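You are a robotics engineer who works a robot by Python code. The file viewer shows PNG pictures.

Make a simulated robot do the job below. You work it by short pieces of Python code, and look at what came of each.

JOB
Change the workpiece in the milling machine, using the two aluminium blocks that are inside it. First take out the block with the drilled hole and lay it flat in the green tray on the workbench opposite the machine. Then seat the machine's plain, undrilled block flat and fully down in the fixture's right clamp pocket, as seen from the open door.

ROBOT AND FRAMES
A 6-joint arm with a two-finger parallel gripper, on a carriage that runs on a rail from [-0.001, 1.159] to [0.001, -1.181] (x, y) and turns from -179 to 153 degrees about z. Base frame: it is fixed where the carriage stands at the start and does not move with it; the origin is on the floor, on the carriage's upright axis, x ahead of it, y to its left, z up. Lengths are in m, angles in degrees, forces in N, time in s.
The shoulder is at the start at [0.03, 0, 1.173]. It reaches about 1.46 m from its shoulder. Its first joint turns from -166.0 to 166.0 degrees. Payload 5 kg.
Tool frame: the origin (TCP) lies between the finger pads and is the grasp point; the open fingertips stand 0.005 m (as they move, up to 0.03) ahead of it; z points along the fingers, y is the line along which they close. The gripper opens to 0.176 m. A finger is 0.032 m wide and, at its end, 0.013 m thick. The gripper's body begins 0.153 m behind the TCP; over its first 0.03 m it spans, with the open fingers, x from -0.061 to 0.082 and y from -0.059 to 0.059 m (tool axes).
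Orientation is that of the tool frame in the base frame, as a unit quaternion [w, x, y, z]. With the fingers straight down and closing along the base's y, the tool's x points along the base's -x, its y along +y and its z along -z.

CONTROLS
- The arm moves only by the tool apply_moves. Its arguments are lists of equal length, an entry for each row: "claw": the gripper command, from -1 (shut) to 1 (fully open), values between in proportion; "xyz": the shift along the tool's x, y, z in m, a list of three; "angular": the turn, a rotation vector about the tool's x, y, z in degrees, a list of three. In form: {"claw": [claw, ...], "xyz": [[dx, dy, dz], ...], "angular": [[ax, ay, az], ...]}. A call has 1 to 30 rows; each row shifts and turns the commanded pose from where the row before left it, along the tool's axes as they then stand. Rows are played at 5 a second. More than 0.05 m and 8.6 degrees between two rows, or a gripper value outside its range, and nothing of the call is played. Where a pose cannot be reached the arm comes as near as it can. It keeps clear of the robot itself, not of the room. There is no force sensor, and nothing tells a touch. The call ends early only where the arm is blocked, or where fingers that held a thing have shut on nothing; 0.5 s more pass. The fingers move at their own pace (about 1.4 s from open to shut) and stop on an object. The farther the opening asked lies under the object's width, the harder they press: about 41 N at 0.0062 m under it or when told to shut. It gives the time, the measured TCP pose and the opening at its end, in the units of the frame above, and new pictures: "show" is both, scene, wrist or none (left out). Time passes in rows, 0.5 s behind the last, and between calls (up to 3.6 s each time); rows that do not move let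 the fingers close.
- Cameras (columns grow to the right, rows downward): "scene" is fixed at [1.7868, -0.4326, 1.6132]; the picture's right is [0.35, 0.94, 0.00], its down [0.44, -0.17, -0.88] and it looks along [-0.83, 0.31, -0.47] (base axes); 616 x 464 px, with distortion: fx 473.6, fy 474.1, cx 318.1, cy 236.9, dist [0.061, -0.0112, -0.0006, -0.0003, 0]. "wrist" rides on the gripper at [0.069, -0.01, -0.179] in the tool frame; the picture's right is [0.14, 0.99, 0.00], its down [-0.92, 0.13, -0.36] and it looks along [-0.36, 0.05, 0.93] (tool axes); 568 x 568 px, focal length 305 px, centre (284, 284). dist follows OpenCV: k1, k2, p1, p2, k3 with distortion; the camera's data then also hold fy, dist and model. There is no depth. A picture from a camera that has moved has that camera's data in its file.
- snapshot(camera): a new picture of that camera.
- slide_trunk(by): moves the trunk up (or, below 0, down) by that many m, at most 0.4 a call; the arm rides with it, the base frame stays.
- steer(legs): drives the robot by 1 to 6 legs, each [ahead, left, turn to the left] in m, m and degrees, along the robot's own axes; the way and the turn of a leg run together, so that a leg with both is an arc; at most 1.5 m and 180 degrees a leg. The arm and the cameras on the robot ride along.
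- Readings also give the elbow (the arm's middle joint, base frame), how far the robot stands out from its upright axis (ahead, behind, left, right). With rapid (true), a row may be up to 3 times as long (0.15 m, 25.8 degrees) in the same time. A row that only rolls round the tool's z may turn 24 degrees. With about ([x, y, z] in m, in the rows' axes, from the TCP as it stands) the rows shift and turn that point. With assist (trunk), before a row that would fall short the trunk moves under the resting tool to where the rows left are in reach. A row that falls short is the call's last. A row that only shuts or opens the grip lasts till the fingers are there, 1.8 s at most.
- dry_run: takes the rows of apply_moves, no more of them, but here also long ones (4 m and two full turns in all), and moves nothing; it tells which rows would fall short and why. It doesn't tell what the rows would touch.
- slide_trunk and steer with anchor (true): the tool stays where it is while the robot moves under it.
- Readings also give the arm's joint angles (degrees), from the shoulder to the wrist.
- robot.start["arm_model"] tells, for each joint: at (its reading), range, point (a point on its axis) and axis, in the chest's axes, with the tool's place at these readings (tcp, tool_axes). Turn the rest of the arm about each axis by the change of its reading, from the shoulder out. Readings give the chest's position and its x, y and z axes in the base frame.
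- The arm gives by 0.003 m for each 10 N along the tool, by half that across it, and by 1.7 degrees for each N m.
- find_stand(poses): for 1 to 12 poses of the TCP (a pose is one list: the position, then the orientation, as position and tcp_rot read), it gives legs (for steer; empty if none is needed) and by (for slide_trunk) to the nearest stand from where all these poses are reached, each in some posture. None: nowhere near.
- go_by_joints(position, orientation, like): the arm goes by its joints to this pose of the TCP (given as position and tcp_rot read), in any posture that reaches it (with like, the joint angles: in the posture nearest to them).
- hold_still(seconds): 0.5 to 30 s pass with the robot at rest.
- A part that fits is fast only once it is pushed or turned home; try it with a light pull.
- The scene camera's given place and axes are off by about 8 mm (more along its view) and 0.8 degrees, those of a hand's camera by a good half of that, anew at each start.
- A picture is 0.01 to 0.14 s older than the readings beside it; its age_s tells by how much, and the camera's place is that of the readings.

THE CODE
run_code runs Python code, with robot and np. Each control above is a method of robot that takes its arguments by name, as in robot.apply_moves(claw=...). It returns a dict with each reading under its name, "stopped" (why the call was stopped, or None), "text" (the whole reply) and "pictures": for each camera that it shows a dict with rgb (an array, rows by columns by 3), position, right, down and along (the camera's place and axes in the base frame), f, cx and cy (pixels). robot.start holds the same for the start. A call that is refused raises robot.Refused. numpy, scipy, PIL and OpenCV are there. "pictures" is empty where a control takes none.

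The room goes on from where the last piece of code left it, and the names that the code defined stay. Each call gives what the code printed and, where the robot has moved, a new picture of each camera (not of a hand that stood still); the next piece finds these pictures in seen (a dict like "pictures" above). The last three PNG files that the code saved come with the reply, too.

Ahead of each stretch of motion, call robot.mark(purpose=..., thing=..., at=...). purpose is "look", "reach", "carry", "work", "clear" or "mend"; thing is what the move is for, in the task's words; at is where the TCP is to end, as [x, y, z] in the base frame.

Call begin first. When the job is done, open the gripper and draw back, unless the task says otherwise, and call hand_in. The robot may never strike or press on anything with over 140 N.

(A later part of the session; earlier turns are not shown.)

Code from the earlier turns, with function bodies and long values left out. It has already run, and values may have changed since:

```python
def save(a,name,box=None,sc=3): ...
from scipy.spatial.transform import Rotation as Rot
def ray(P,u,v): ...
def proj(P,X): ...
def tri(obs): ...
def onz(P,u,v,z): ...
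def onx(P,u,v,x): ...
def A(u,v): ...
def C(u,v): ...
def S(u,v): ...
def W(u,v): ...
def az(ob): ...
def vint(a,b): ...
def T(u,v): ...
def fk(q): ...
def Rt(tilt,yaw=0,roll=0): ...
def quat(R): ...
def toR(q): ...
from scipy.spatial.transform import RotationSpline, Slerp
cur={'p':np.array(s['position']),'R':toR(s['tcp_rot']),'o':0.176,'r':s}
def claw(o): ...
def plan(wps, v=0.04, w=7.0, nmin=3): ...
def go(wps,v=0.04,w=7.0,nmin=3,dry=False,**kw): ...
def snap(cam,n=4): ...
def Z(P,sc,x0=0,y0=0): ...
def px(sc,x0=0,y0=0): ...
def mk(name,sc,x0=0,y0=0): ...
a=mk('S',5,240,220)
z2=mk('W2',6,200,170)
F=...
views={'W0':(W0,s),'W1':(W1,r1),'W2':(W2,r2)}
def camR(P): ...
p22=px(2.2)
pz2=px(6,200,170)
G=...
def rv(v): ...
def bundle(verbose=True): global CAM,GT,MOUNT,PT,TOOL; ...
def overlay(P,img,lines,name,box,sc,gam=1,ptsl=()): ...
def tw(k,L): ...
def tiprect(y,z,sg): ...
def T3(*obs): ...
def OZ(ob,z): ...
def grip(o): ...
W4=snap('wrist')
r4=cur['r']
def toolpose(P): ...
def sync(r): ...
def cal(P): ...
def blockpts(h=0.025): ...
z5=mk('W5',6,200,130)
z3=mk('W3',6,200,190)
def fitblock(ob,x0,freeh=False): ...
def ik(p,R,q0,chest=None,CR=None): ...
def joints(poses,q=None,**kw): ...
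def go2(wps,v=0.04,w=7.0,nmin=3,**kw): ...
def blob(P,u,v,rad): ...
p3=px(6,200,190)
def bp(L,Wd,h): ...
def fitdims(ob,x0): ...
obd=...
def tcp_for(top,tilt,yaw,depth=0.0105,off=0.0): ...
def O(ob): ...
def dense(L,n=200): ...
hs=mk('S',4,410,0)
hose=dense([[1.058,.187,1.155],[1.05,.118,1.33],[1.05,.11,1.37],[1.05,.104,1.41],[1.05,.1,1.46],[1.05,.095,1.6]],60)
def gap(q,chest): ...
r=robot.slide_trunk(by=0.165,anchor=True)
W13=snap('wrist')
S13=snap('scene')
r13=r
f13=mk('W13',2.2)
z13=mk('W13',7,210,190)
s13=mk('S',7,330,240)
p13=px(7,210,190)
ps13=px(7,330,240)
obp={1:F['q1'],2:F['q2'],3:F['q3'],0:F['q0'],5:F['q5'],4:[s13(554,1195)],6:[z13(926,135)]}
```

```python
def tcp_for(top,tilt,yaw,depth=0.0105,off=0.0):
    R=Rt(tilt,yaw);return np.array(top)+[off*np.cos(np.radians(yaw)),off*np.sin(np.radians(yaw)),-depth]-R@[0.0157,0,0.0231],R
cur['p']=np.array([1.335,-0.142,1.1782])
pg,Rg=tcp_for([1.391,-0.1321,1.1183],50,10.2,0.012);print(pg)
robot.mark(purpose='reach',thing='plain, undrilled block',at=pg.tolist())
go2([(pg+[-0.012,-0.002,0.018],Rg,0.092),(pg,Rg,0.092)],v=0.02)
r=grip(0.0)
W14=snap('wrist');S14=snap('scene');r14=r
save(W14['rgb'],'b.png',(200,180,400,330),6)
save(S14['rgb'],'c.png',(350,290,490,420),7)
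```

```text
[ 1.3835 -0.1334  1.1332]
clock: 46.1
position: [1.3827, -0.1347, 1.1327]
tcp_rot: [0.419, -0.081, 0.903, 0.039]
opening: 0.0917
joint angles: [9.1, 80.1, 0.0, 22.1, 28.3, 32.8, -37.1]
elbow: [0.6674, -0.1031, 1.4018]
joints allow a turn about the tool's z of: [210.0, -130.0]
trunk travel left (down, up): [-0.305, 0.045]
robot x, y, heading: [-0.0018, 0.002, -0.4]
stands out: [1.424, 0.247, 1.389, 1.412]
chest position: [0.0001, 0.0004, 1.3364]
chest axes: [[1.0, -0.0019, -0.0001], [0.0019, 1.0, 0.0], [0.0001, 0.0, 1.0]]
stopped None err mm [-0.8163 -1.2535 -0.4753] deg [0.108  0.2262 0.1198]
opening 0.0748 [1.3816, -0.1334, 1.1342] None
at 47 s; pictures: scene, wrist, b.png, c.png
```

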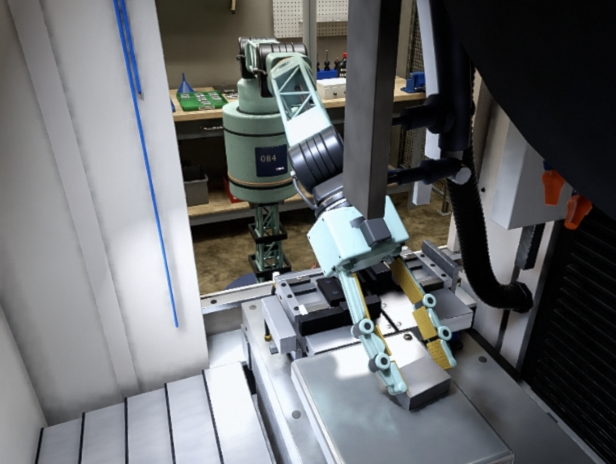

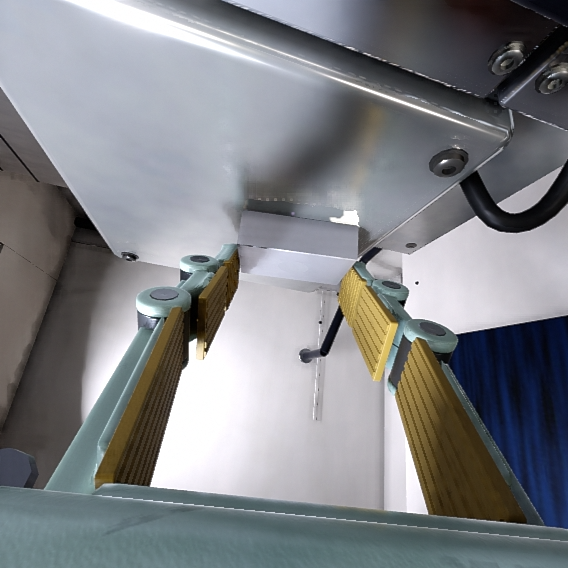

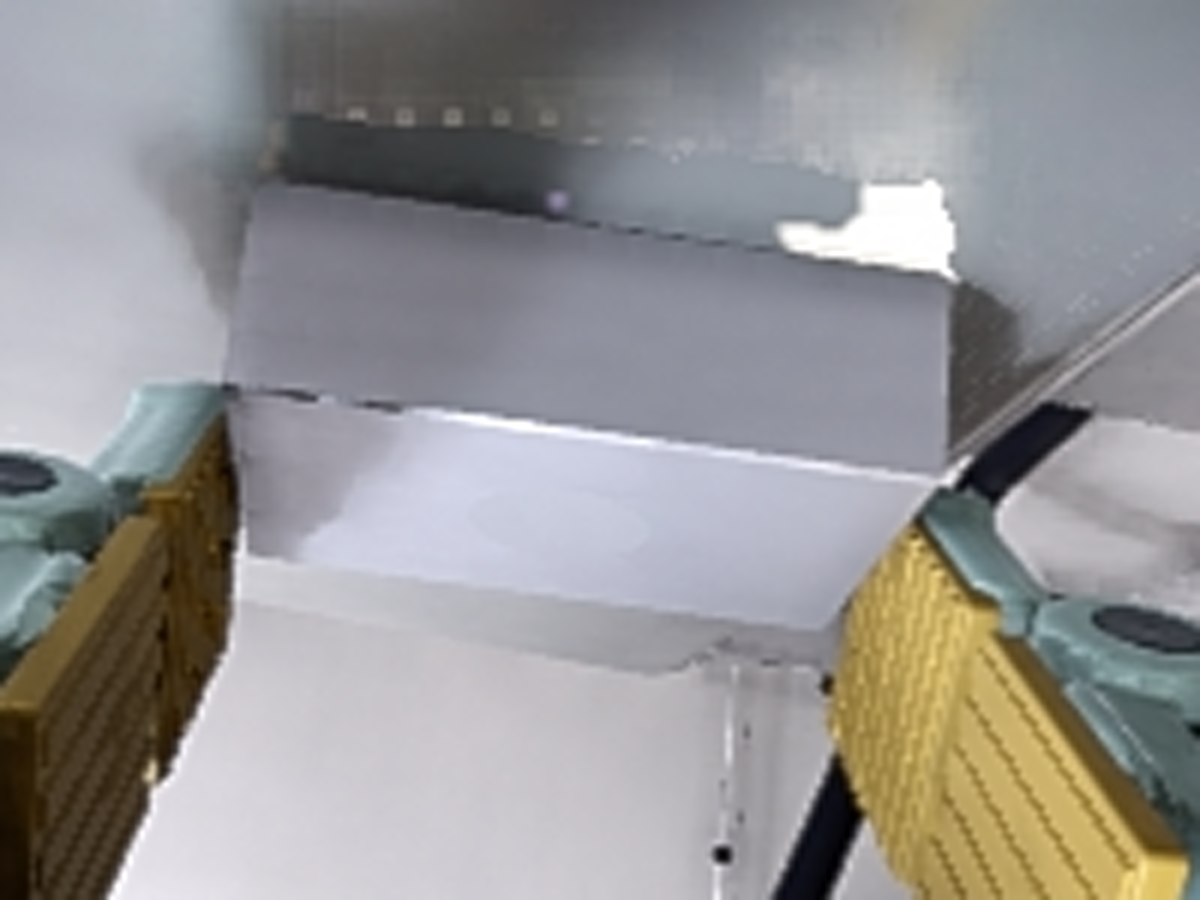

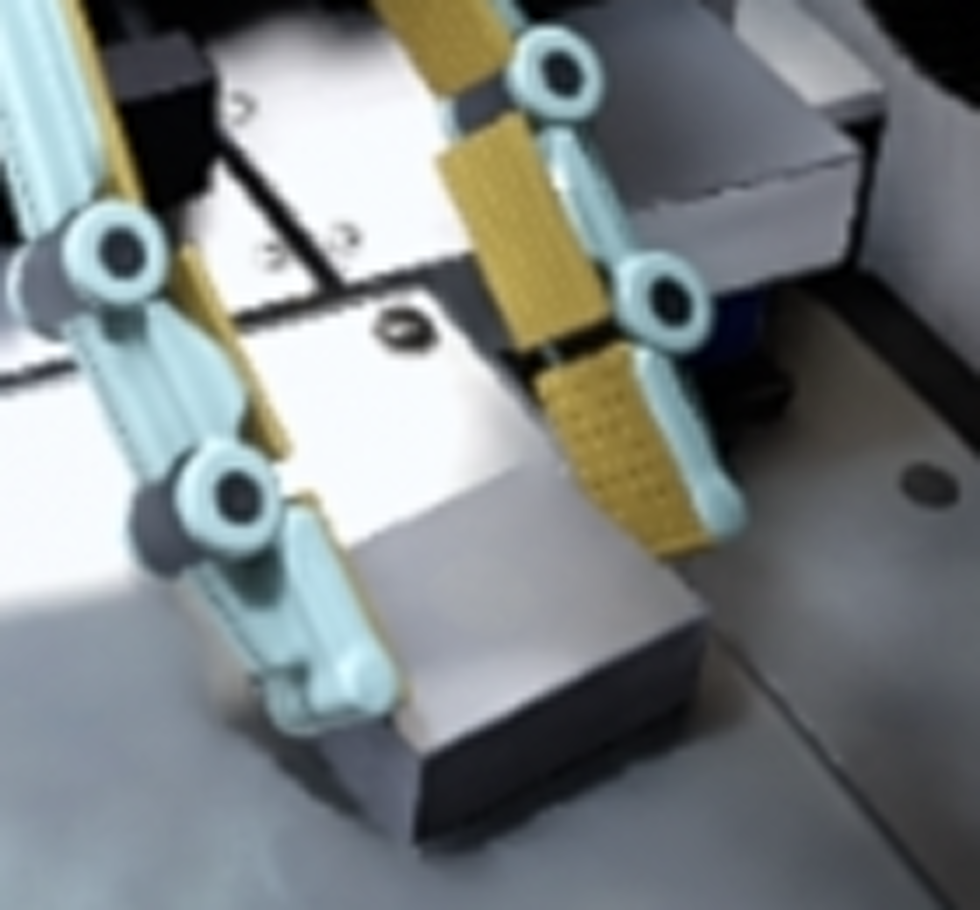

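```python
pd,Rd=tcp_for([1.314,-0.155,1.1183],50,0,0.012)
robot.mark(purpose='carry',thing='plain, undrilled block',at=pd.tolist())
go2([(pg+[-0.012,-0.003,0.014],Rt(50,9),0),(pd+[0.008,0.002,0.013],Rt(50,1),0),(pd,Rd,0)],v=0.018)
W15=snap('wrist');S15=snap('scene');r15=cur['r']
save((255*(W15['rgb']/255)**1.5).astype(np.uint8),'b.png',(200,180,400,330),6)
save(S15['rgb'],'c.png',(310,270,450,400),7)
```

```text
clock: 49.6
position: [1.3063, -0.1554, 1.1338]
tcp_rot: [0.424, 0.0, 0.906, 0.002]
opening: 0.0
joint angles: [8.6, 65.8, 0.0, 56.5, 40.6, 10.4, -45.7]
elbow: [0.6337, -0.0934, 1.5636]
joints allow a turn about the tool's z of: [220.0, -130.0]
trunk travel left (down, up): [-0.303, 0.047]
robot x, y, heading: [-0.0018, 0.002, -0.4]
stands out: [1.337, 0.247, 1.389, 1.412]
chest position: [-0.0001, 0.0005, 1.3364]
chest axes: [[1.0, -0.0019, 0.0001], [0.0019, 1.0, 0.0], [-0.0001, 0.0, 1.0]]
stopped in row 7: the held thing left the tool; the commanded pose is now the measured one
stopped stopped in row 7: the held thing left the tool; the commanded pose is now the measured one err mm [-0.0961 -0.4     0.6247] deg [ 0.2076 -0.1584  0.0968]
at 50 s; pictures: scene, wrist, b.png, c.png
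```

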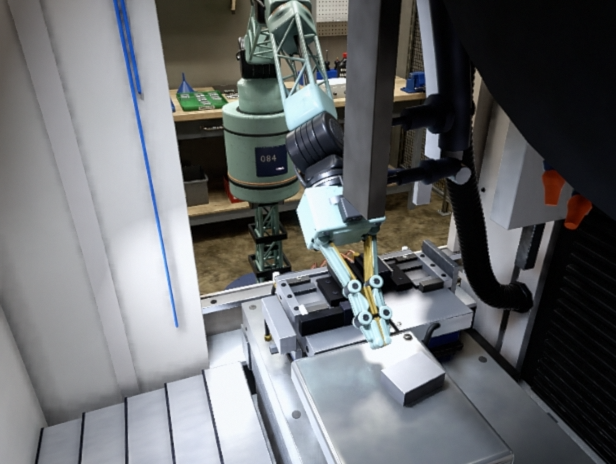

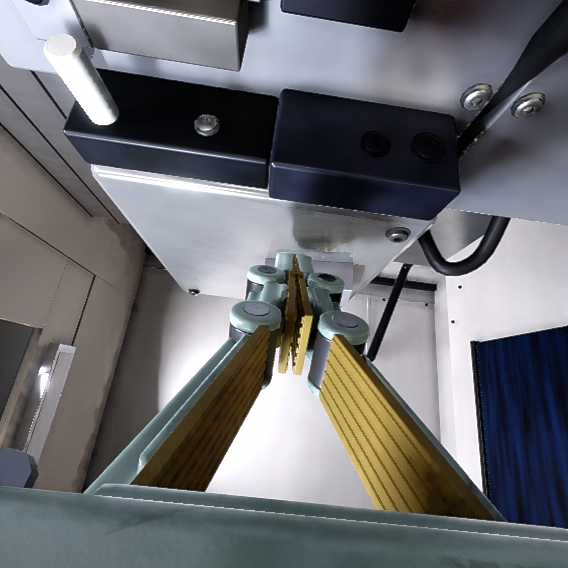

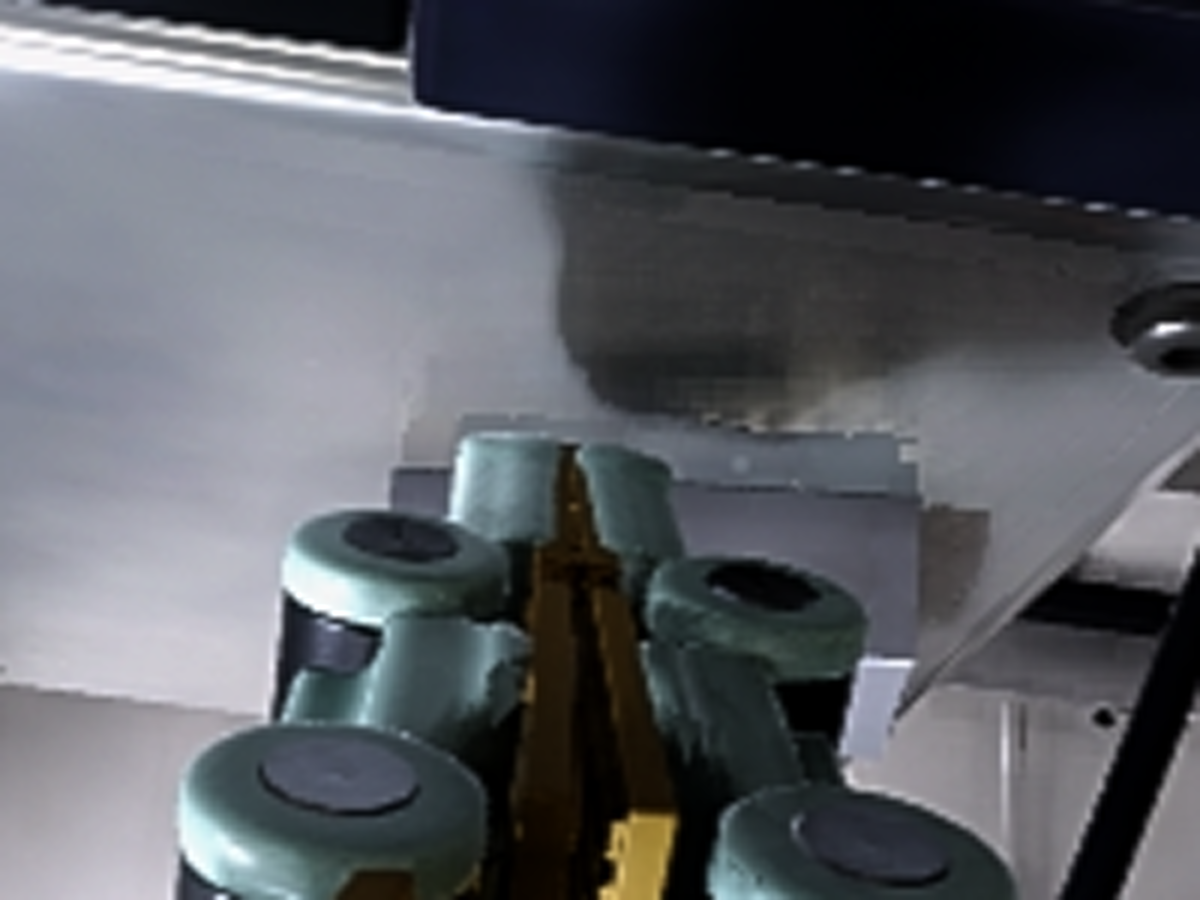

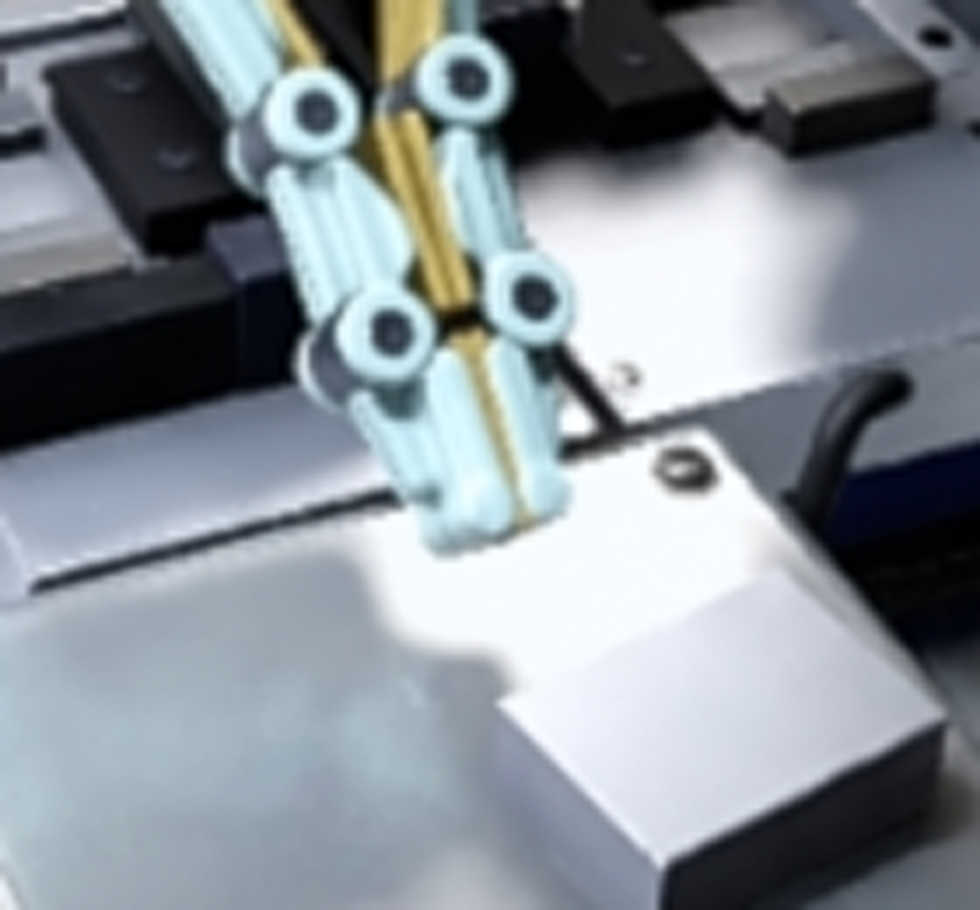

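```python
sync(r15)
CAM['W14']=cal(W14);CAM['W15']=cal(W15)
z14=mk('W14',6,200,180);s14=mk('S',7,350,290)
ob14={1:[z14(224,386)],2:[z14(946,477),s14(545,453)],3:[z14(832,632),s14(710,613)],0:[z14(246,553),s14(423,760)],5:[z14(256,182)],6:[z14(950,280)],4:[s14(414,843)]}
x14=fitblock(ob14,[1.39,-.13,1.118,0,0,1.75],True);fitdims(ob14,[1.39,-.13,1.118,1.75])
for nm,Wx,xx in (('plain',W14,x14),):
    p,R=toolpose(Wx);print(nm,'corner rel block',rv(xx[3:6]).T@(p+R@[0.0157,0,0.0231]-xx[:3]),Rot.from_matrix(R@np.diag([-1.,1,-1])).as_euler('ZYX',degrees=True))
x5=fitblock(obd,[1.13,-.2,1.18,0,0,0],True);p,R=TOOL['W5'];print(p+R@[0.0157,0,0.0231]-x5[:3])
z15=mk('W15',6,200,180);s15=mk('S',7,310,270)
ob15={1:[s15(497,703)],2:[s15(778,563),z15(917,659)],3:[s15(948,718),z15(884,757)],0:[s15(667,868)],5:[z15(391,467)],6:[z15(920,499)]}
x15=fitdims(ob15,[1.38,-.13,1.118,1.75])
print(r14['text']);print(r4['text'])
save((255*(W14['rgb']/255)**.8).astype(np.uint8),'a.png',(170,200,420,400),5.5)
save((255*(W4['rgb']/255)**.8).astype(np.uint8),'b.png',(170,200,420,400),5.5)
save(np.hstack([S14['rgb'][320:420,360:470],S15['rgb'][320:420,360:470]]),'c.png',None,7)
```

```text
sync [ 1.3068 -0.1557  1.1345] [ -0.0302 -50.1349   0.1785]
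top centre [ 1.3901 -0.1324  1.1174] ypr [100.6003   0.1438  -0.0742] h 0.023578634243546365 rms 0.5647117969631467
[ 1.3903 -0.1324  1.1173] 100.70464950789832 [0.0755 0.0498 0.0236] 0.553296208306925
plain corner rel block [-0.0005  0.0004 -0.0102] [ 10.1622 -49.8888   0.1192]
top centre [ 1.1284 -0.205   1.1799] ypr [ 0.2747  0.0836 -0.1296] h 0.024043276440044222 rms 0.4101660520280383
[ 0.0013 -0.0001 -0.0104]
[ 1.3806 -0.1353  1.118 ] 101.40631811221425 [0.0751 0.0507 0.0235] 0.24014208999387981
clock: 47.3
position: [1.3816, -0.1334, 1.1342]
tcp_rot: [0.419, -0.081, 0.903, 0.039]
opening: 0.0748
joint angles: [9.1, 80.0, 0.0, 22.3, 28.3, 32.7, -37.1]
elbow: [0.6687, -0.1035, 1.4052]
joints allow a turn about the tool's z of: [210.0, -130.0]
trunk travel left (down, up): [-0.305, 0.045]
robot x, y, heading: [-0.0018, 0.0021, -0.4]
stands out: [1.424, 0.247, 1.389, 1.412]
chest position: [-0.0, 0.0005, 1.3364]
chest axes: [[1.0, -0.0019, 0.0], [0.0019, 1.0, 0.0], [0.0, 0.0, 1.0]]
clock: 7.7
position: [1.1293, -0.2051, 1.1401]
tcp_rot: [0.408, -0.002, 0.913, -0.001]
opening: 0.0501
joint angles: [13.5, 43.1, 0.0, 84.9, 65.2, 11.0, -74.1]
elbow: [0.492, -0.1135, 1.6196]
joints allow a turn about the tool's z of: [250.0, -100.0]
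trunk travel left (down, up): [-0.14, 0.21]
robot x, y, heading: [-0.0003, -0.0015, 0.3]
stands out: [1.162, 0.247, 1.389, 1.412]
chest position: [-0.0004, -0.0005, 1.1726]
chest axes: [[1.0, 0.0, 0.0], [0.0, 1.0, 0.0], [0.0, 0.0, 1.0]]
at 50 s; pictures: a.png, b.png, c.png
```

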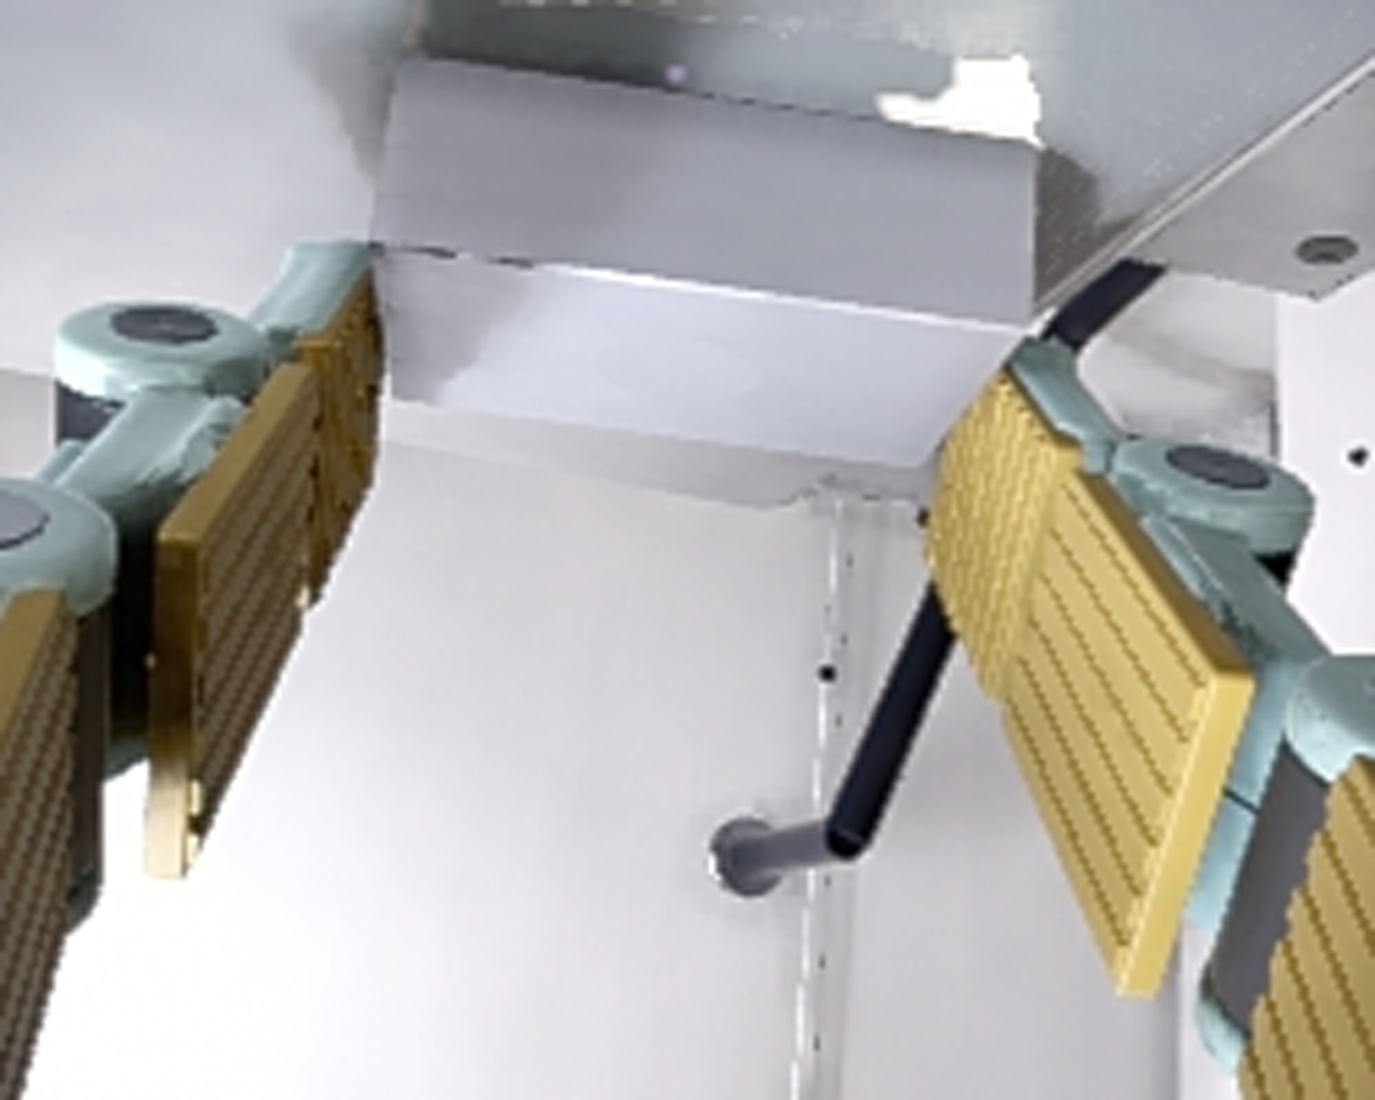

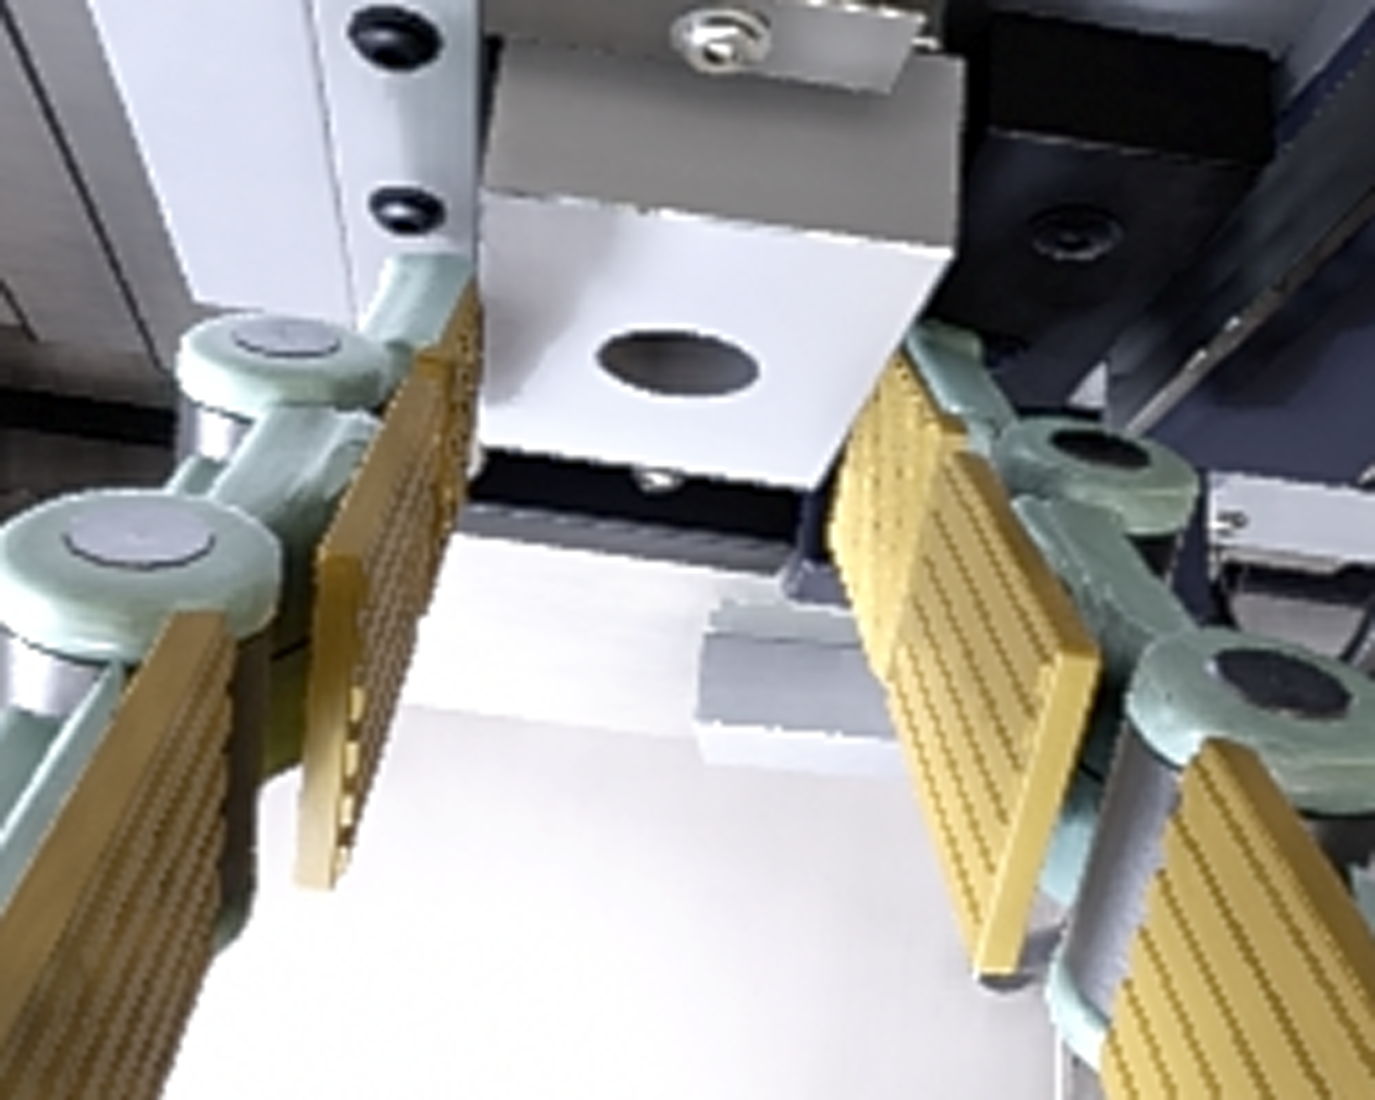

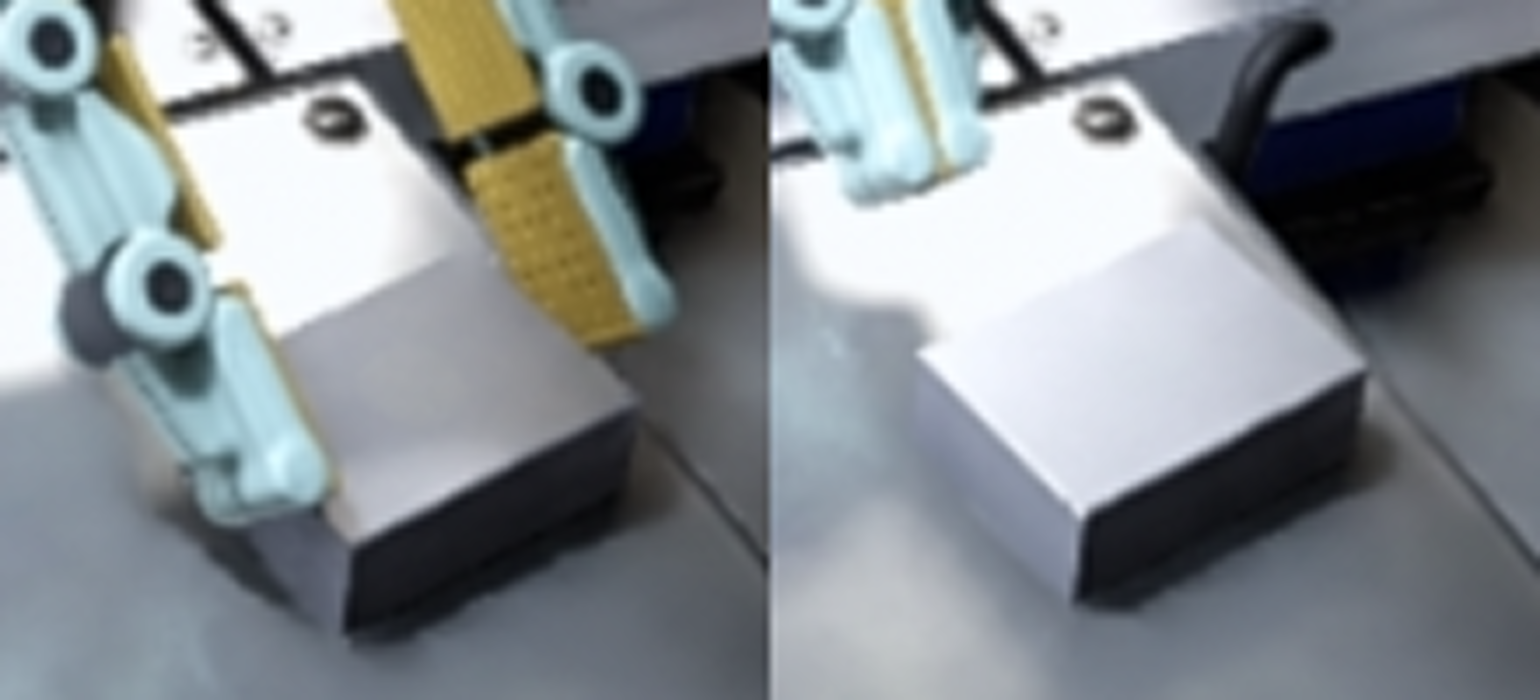

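```python
def capT(uv,x=0.0173):
    o,d=ray(CAM['T'],*uv);return o+d*(x-o[0])/d[0]
q55=px(5.5,170,200)
for nm,L,R_,op in (('72 free',p22(440,569),pz2(1137,687),.0725),('63 free',p3(58,417),p3(1092,557),.063),('95 free',p22(396,566),p22(901,633),.0945),('50 load',q55(288,336),q55(1100,446),.0501),('75 load',q55(163,323),q55(1219,465),.0748),('0',px(6,200,180)(401,535),px(6,200,180)(763,585),0)):
    l,r_=capT(L),capT(R_);print(nm,l,r_,round((r_[1]-l[1]-op)/2*1000,2))
print('cap1')
for nm,L,R_,op in (('72 free',p22(366,649),p22(946,720),.0725),('95 free',p22(300,645),p22(1007,734),.0945),('50 load',q55(138,539),q55(1280,682),.0501),('75 load',(163.5,294.5),(432.5,328),.0748)):
    l,r_=capT(L),capT(R_);print(nm,l,r_,round((r_[1]-l[1]-op)/2*1000,2))
save((255*(W15['rgb']/255)**.7).astype(np.uint8),'a.png',(0,0,568,400),2.5)
save(S15['rgb'],'b.png',(330,260,410,360),12)
save(S14['rgb'],'c.png',(340,280,470,410),10)
```

```text
72 free [ 0.0173 -0.0548 -0.0212] [ 0.0173  0.0539 -0.0217] 18.08
63 free [ 0.0173 -0.0497 -0.0202] [ 0.0173  0.0498 -0.0205] 18.25
95 free [ 0.0173 -0.0652 -0.0235] [ 0.0173  0.0654 -0.0228] 18.03
50 load [ 0.0173 -0.0426 -0.02  ] [ 0.0173  0.0428 -0.0203] 17.62
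75 load [ 0.0173 -0.0551 -0.0212] [ 0.0173  0.0553 -0.0213] 17.77
0 [ 0.0173 -0.017  -0.0237] [ 0.0173  0.0172 -0.0241] 17.09
cap1
72 free [ 0.0173 -0.055  -0.0722] [ 0.0173  0.0558 -0.0708] 19.12
95 free [ 0.0173 -0.0661 -0.074 ] [ 0.0173  0.0666 -0.0734] 19.1
50 load [ 0.0173 -0.0437 -0.0715] [ 0.0173  0.0437 -0.0709] 18.65
75 load [ 0.0173 -0.056  -0.0723] [ 0.0173  0.0567 -0.0714] 18.94
at 50 s; pictures: a.png, b.png, c.png
```

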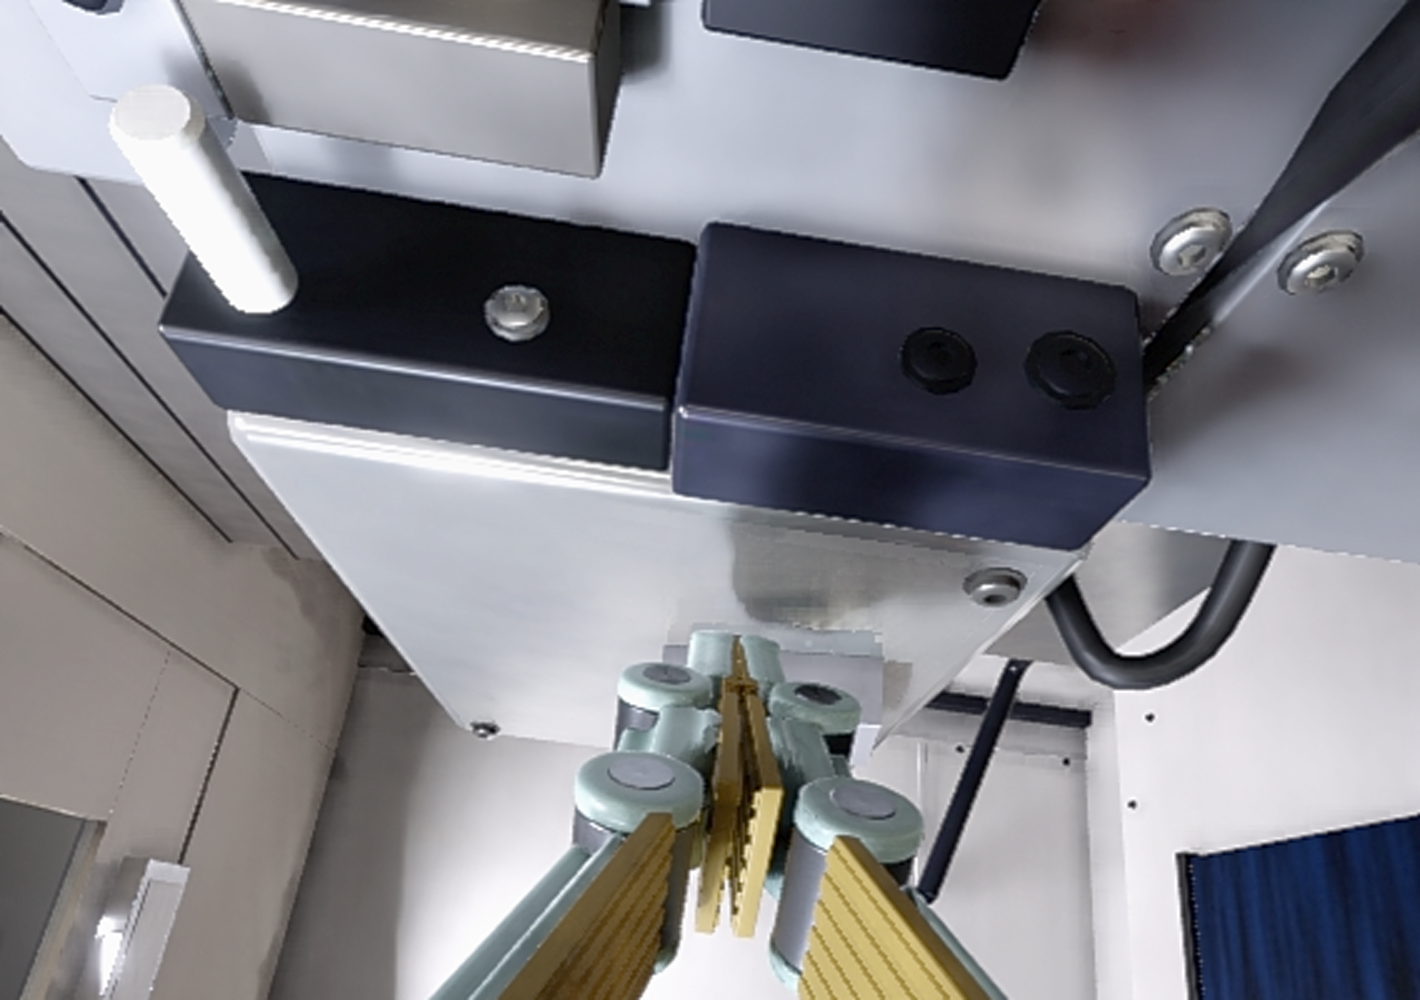

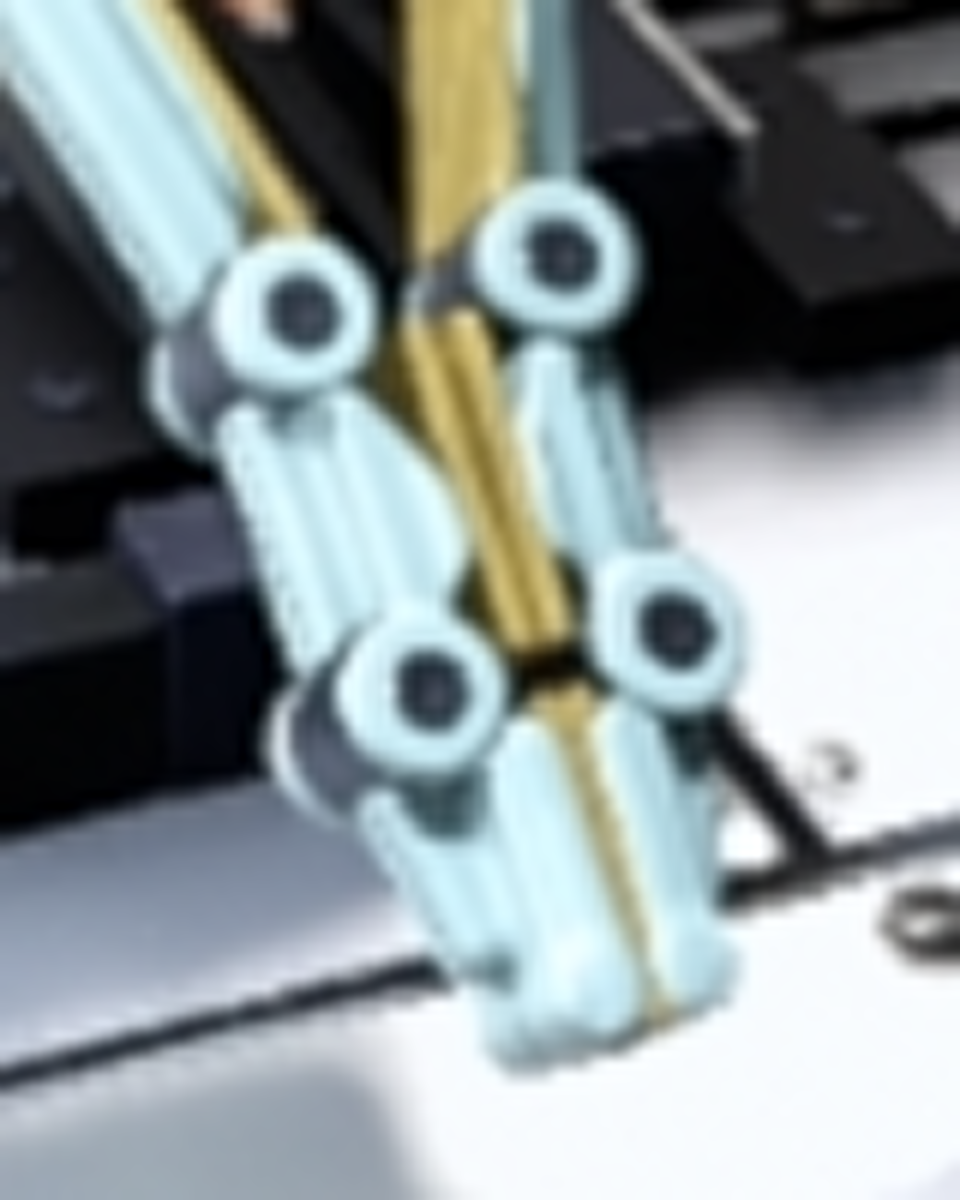

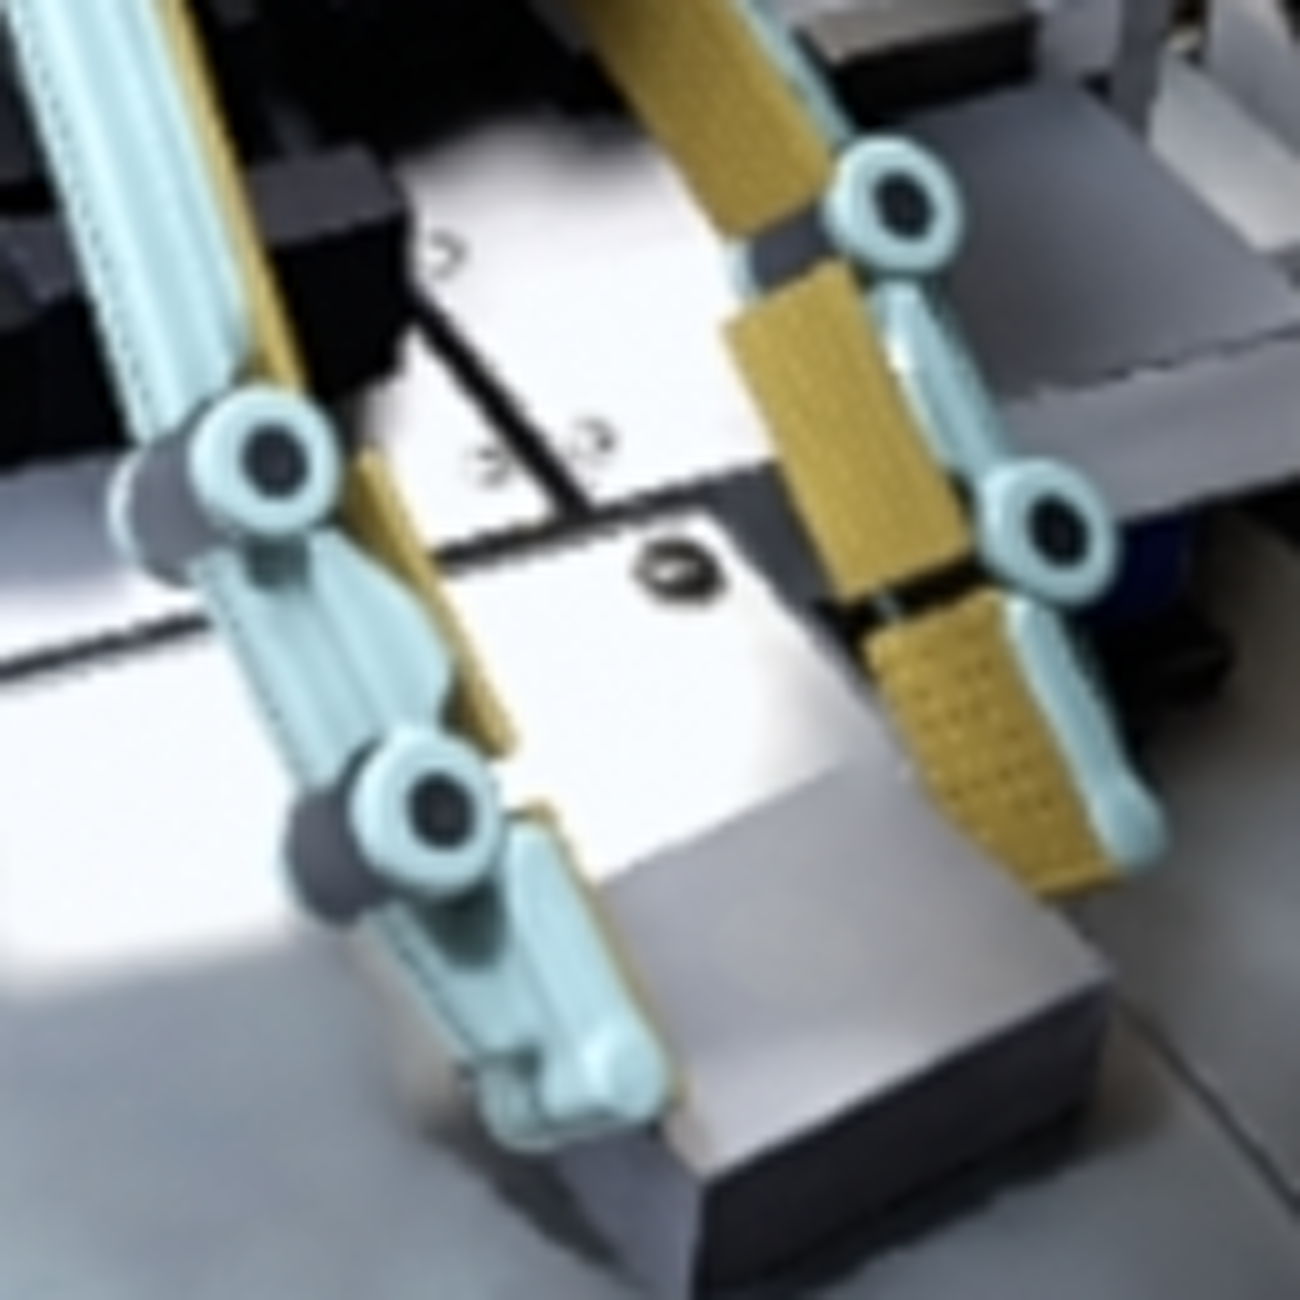

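```python
cur['o']=0.0
pg,Rg=tcp_for([1.3806,-0.1353,1.118],50,11.3,0.0195,off=0.001);print(pg)
robot.mark(purpose='mend',thing='plain, undrilled block',at=pg.tolist())
u=np.array([np.cos(np.radians(11.3)),np.sin(np.radians(11.3)),0])
p0,R0=cur['p'].copy(),cur['R'].copy()
sl=Slerp([0,1],Rot.from_matrix([R0,Rg]));pa=pg-0.06*u+[0,0,0.006]
poses=[(p0+(pa-p0)*t,sl(t).as_matrix(),0.095) for t in (.1,.3,.55,.8,1)]+[(pg-d*u+[0,0,h],Rg,0.095) for d,h in ((.052,.005),(.038,.004),(.02,.002),(.007,.0007),(0,0))]
def play(poses):
    p,R=cur['p'],cur['R'];rows={'claw':[],'xyz':[],'angular':[]}
    for p2,R2,o in poses:
        rows['xyz'].append((R.T@(p2-p)).tolist());rows['angular'].append(Rot.from_matrix(R.T@R2).as_rotvec(degrees=True).tolist());rows['claw'].append(claw(o));p,R=p2,R2
    t=robot.dry_run(**rows)['text']
    if not t.startswith('every row is in reach'): raise RuntimeError(t)
    r=robot.apply_moves(**rows);cur.update(p=np.array(p),R=R,o=o,r=r)
    print(r['text']);print('stopped',r['stopped'],'err mm',(np.array(r['position'])-cur['p'])*1000,'deg',Rot.from_matrix(toR(r['tcp_rot'])@cur['R'].T).as_rotvec(degrees=True));return r
play(poses)
W16=snap('wrist');S16=snap('scene');r16=cur['r']
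save(W16['rgb'],'b.png',(200,180,400,330),6)
save(S16['rgb'],'c.png',(350,290,490,420),7)
```

```text
[ 1.3741 -0.1366  1.1254]
clock: 52.0
position: [1.3735, -0.1385, 1.1255]
tcp_rot: [0.418, -0.087, 0.903, 0.042]
opening: 0.0948
joint angles: [9.6, 78.3, 0.0, 27.2, 32.1, 30.7, -42.0]
elbow: [0.6655, -0.1097, 1.4244]
joints allow a turn about the tool's z of: [210.0, -130.0]
trunk travel left (down, up): [-0.303, 0.047]
robot x, y, heading: [-0.0018, 0.002, -0.4]
stands out: [1.416, 0.247, 1.389, 1.412]
chest position: [0.0001, 0.0005, 1.3364]
chest axes: [[1.0, -0.0019, -0.0001], [0.0019, 1.0, 0.0], [0.0001, 0.0, 1.0]]
stopped None err mm [-0.6242 -1.906   0.1247] deg [ 0.1165  0.3326 -0.2103]
at 52 s; pictures: scene, wrist, b.png, c.png
```

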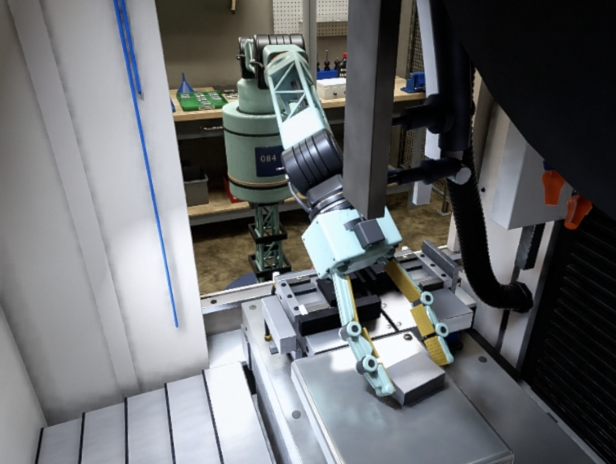

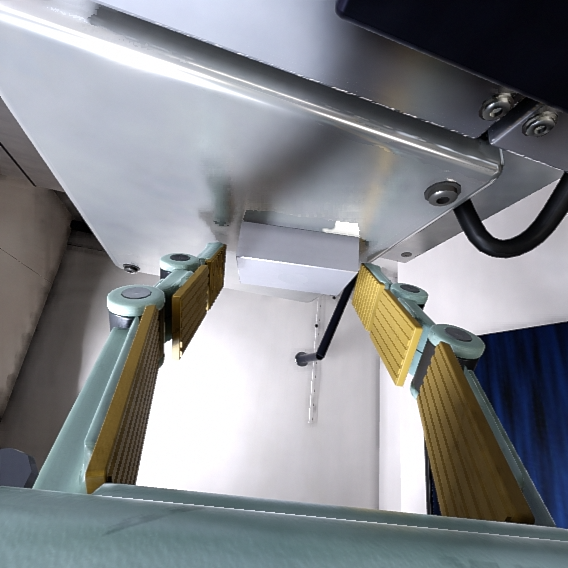

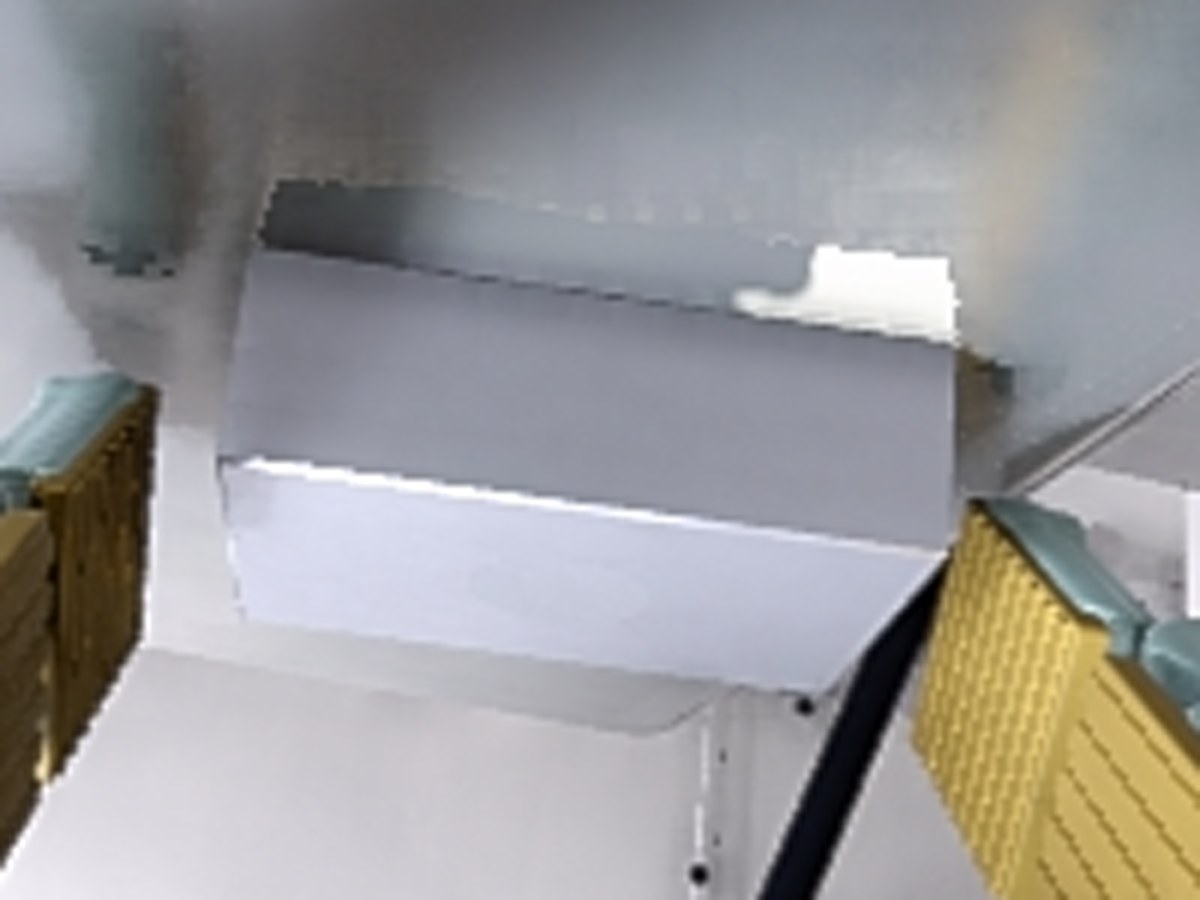

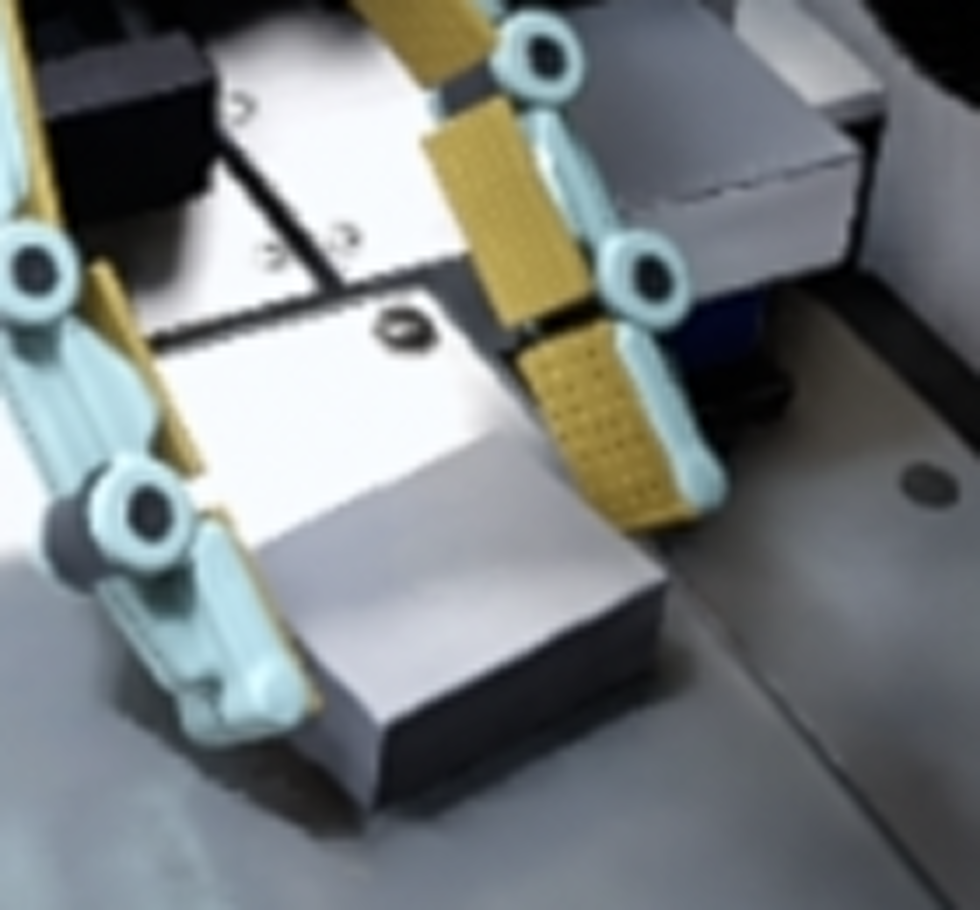

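```python
r=grip(0.0);print(r['text']);W17=snap('wrist');r17=r
pd,Rd=tcp_for([1.313,-0.155,1.118],50,0,0.0195,off=0.001)
robot.mark(purpose='carry',thing='plain, undrilled block',at=pd.tolist())
go2([(pg+[0,0,0.011],Rg,0)],v=0.005)
W18=snap('wrist');S18=snap('scene');r18=cur['r']
save(np.vstack([W17['rgb'][200:310,200:400],W18['rgb'][200:310,200:400]]),'b.png',None,6)
save(S18['rgb'],'c.png',(350,290,490,420),7)
```

```text
opening 0.0748 [1.3754, -0.1371, 1.1258] None
clock: 53.2
position: [1.3754, -0.1371, 1.1258]
tcp_rot: [0.421, -0.088, 0.902, 0.042]
opening: 0.0748
joint angles: [9.6, 78.1, 0.0, 28.0, 33.2, 30.0, -43.2]
elbow: [0.6683, -0.1082, 1.4237]
joints allow a turn about the tool's z of: [210.0, -130.0]
trunk travel left (down, up): [-0.303, 0.047]
robot x, y, heading: [-0.0018, 0.0021, -0.4]
stands out: [1.416, 0.247, 1.389, 1.412]
chest position: [-0.0, 0.0004, 1.3364]
chest axes: [[1.0, -0.0018, 0.0], [0.0018, 1.0, 0.0], [0.0, 0.0, 1.0]]
clock: 54.4
position: [1.3733, -0.1366, 1.1352]
tcp_rot: [0.42, -0.089, 0.902, 0.042]
opening: 0.0748
joint angles: [9.6, 77.5, 0.0, 28.0, 32.5, 30.6, -42.5]
elbow: [0.6645, -0.1068, 1.4333]
joints allow a turn about the tool's z of: [210.0, -130.0]
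trunk travel left (down, up): [-0.303, 0.047]
robot x, y, heading: [-0.0018, 0.0021, -0.4]
stands out: [1.415, 0.247, 1.389, 1.412]
chest position: [-0.0, 0.0005, 1.3364]
chest axes: [[1.0, -0.0019, 0.0], [0.0019, 1.0, 0.0], [0.0, 0.0, 1.0]]
stopped None err mm [-0.8242 -0.006  -1.1753] deg [ 0.0453  0.0681 -0.0028]
at 54 s; pictures: scene, wrist, b.png, c.png
```

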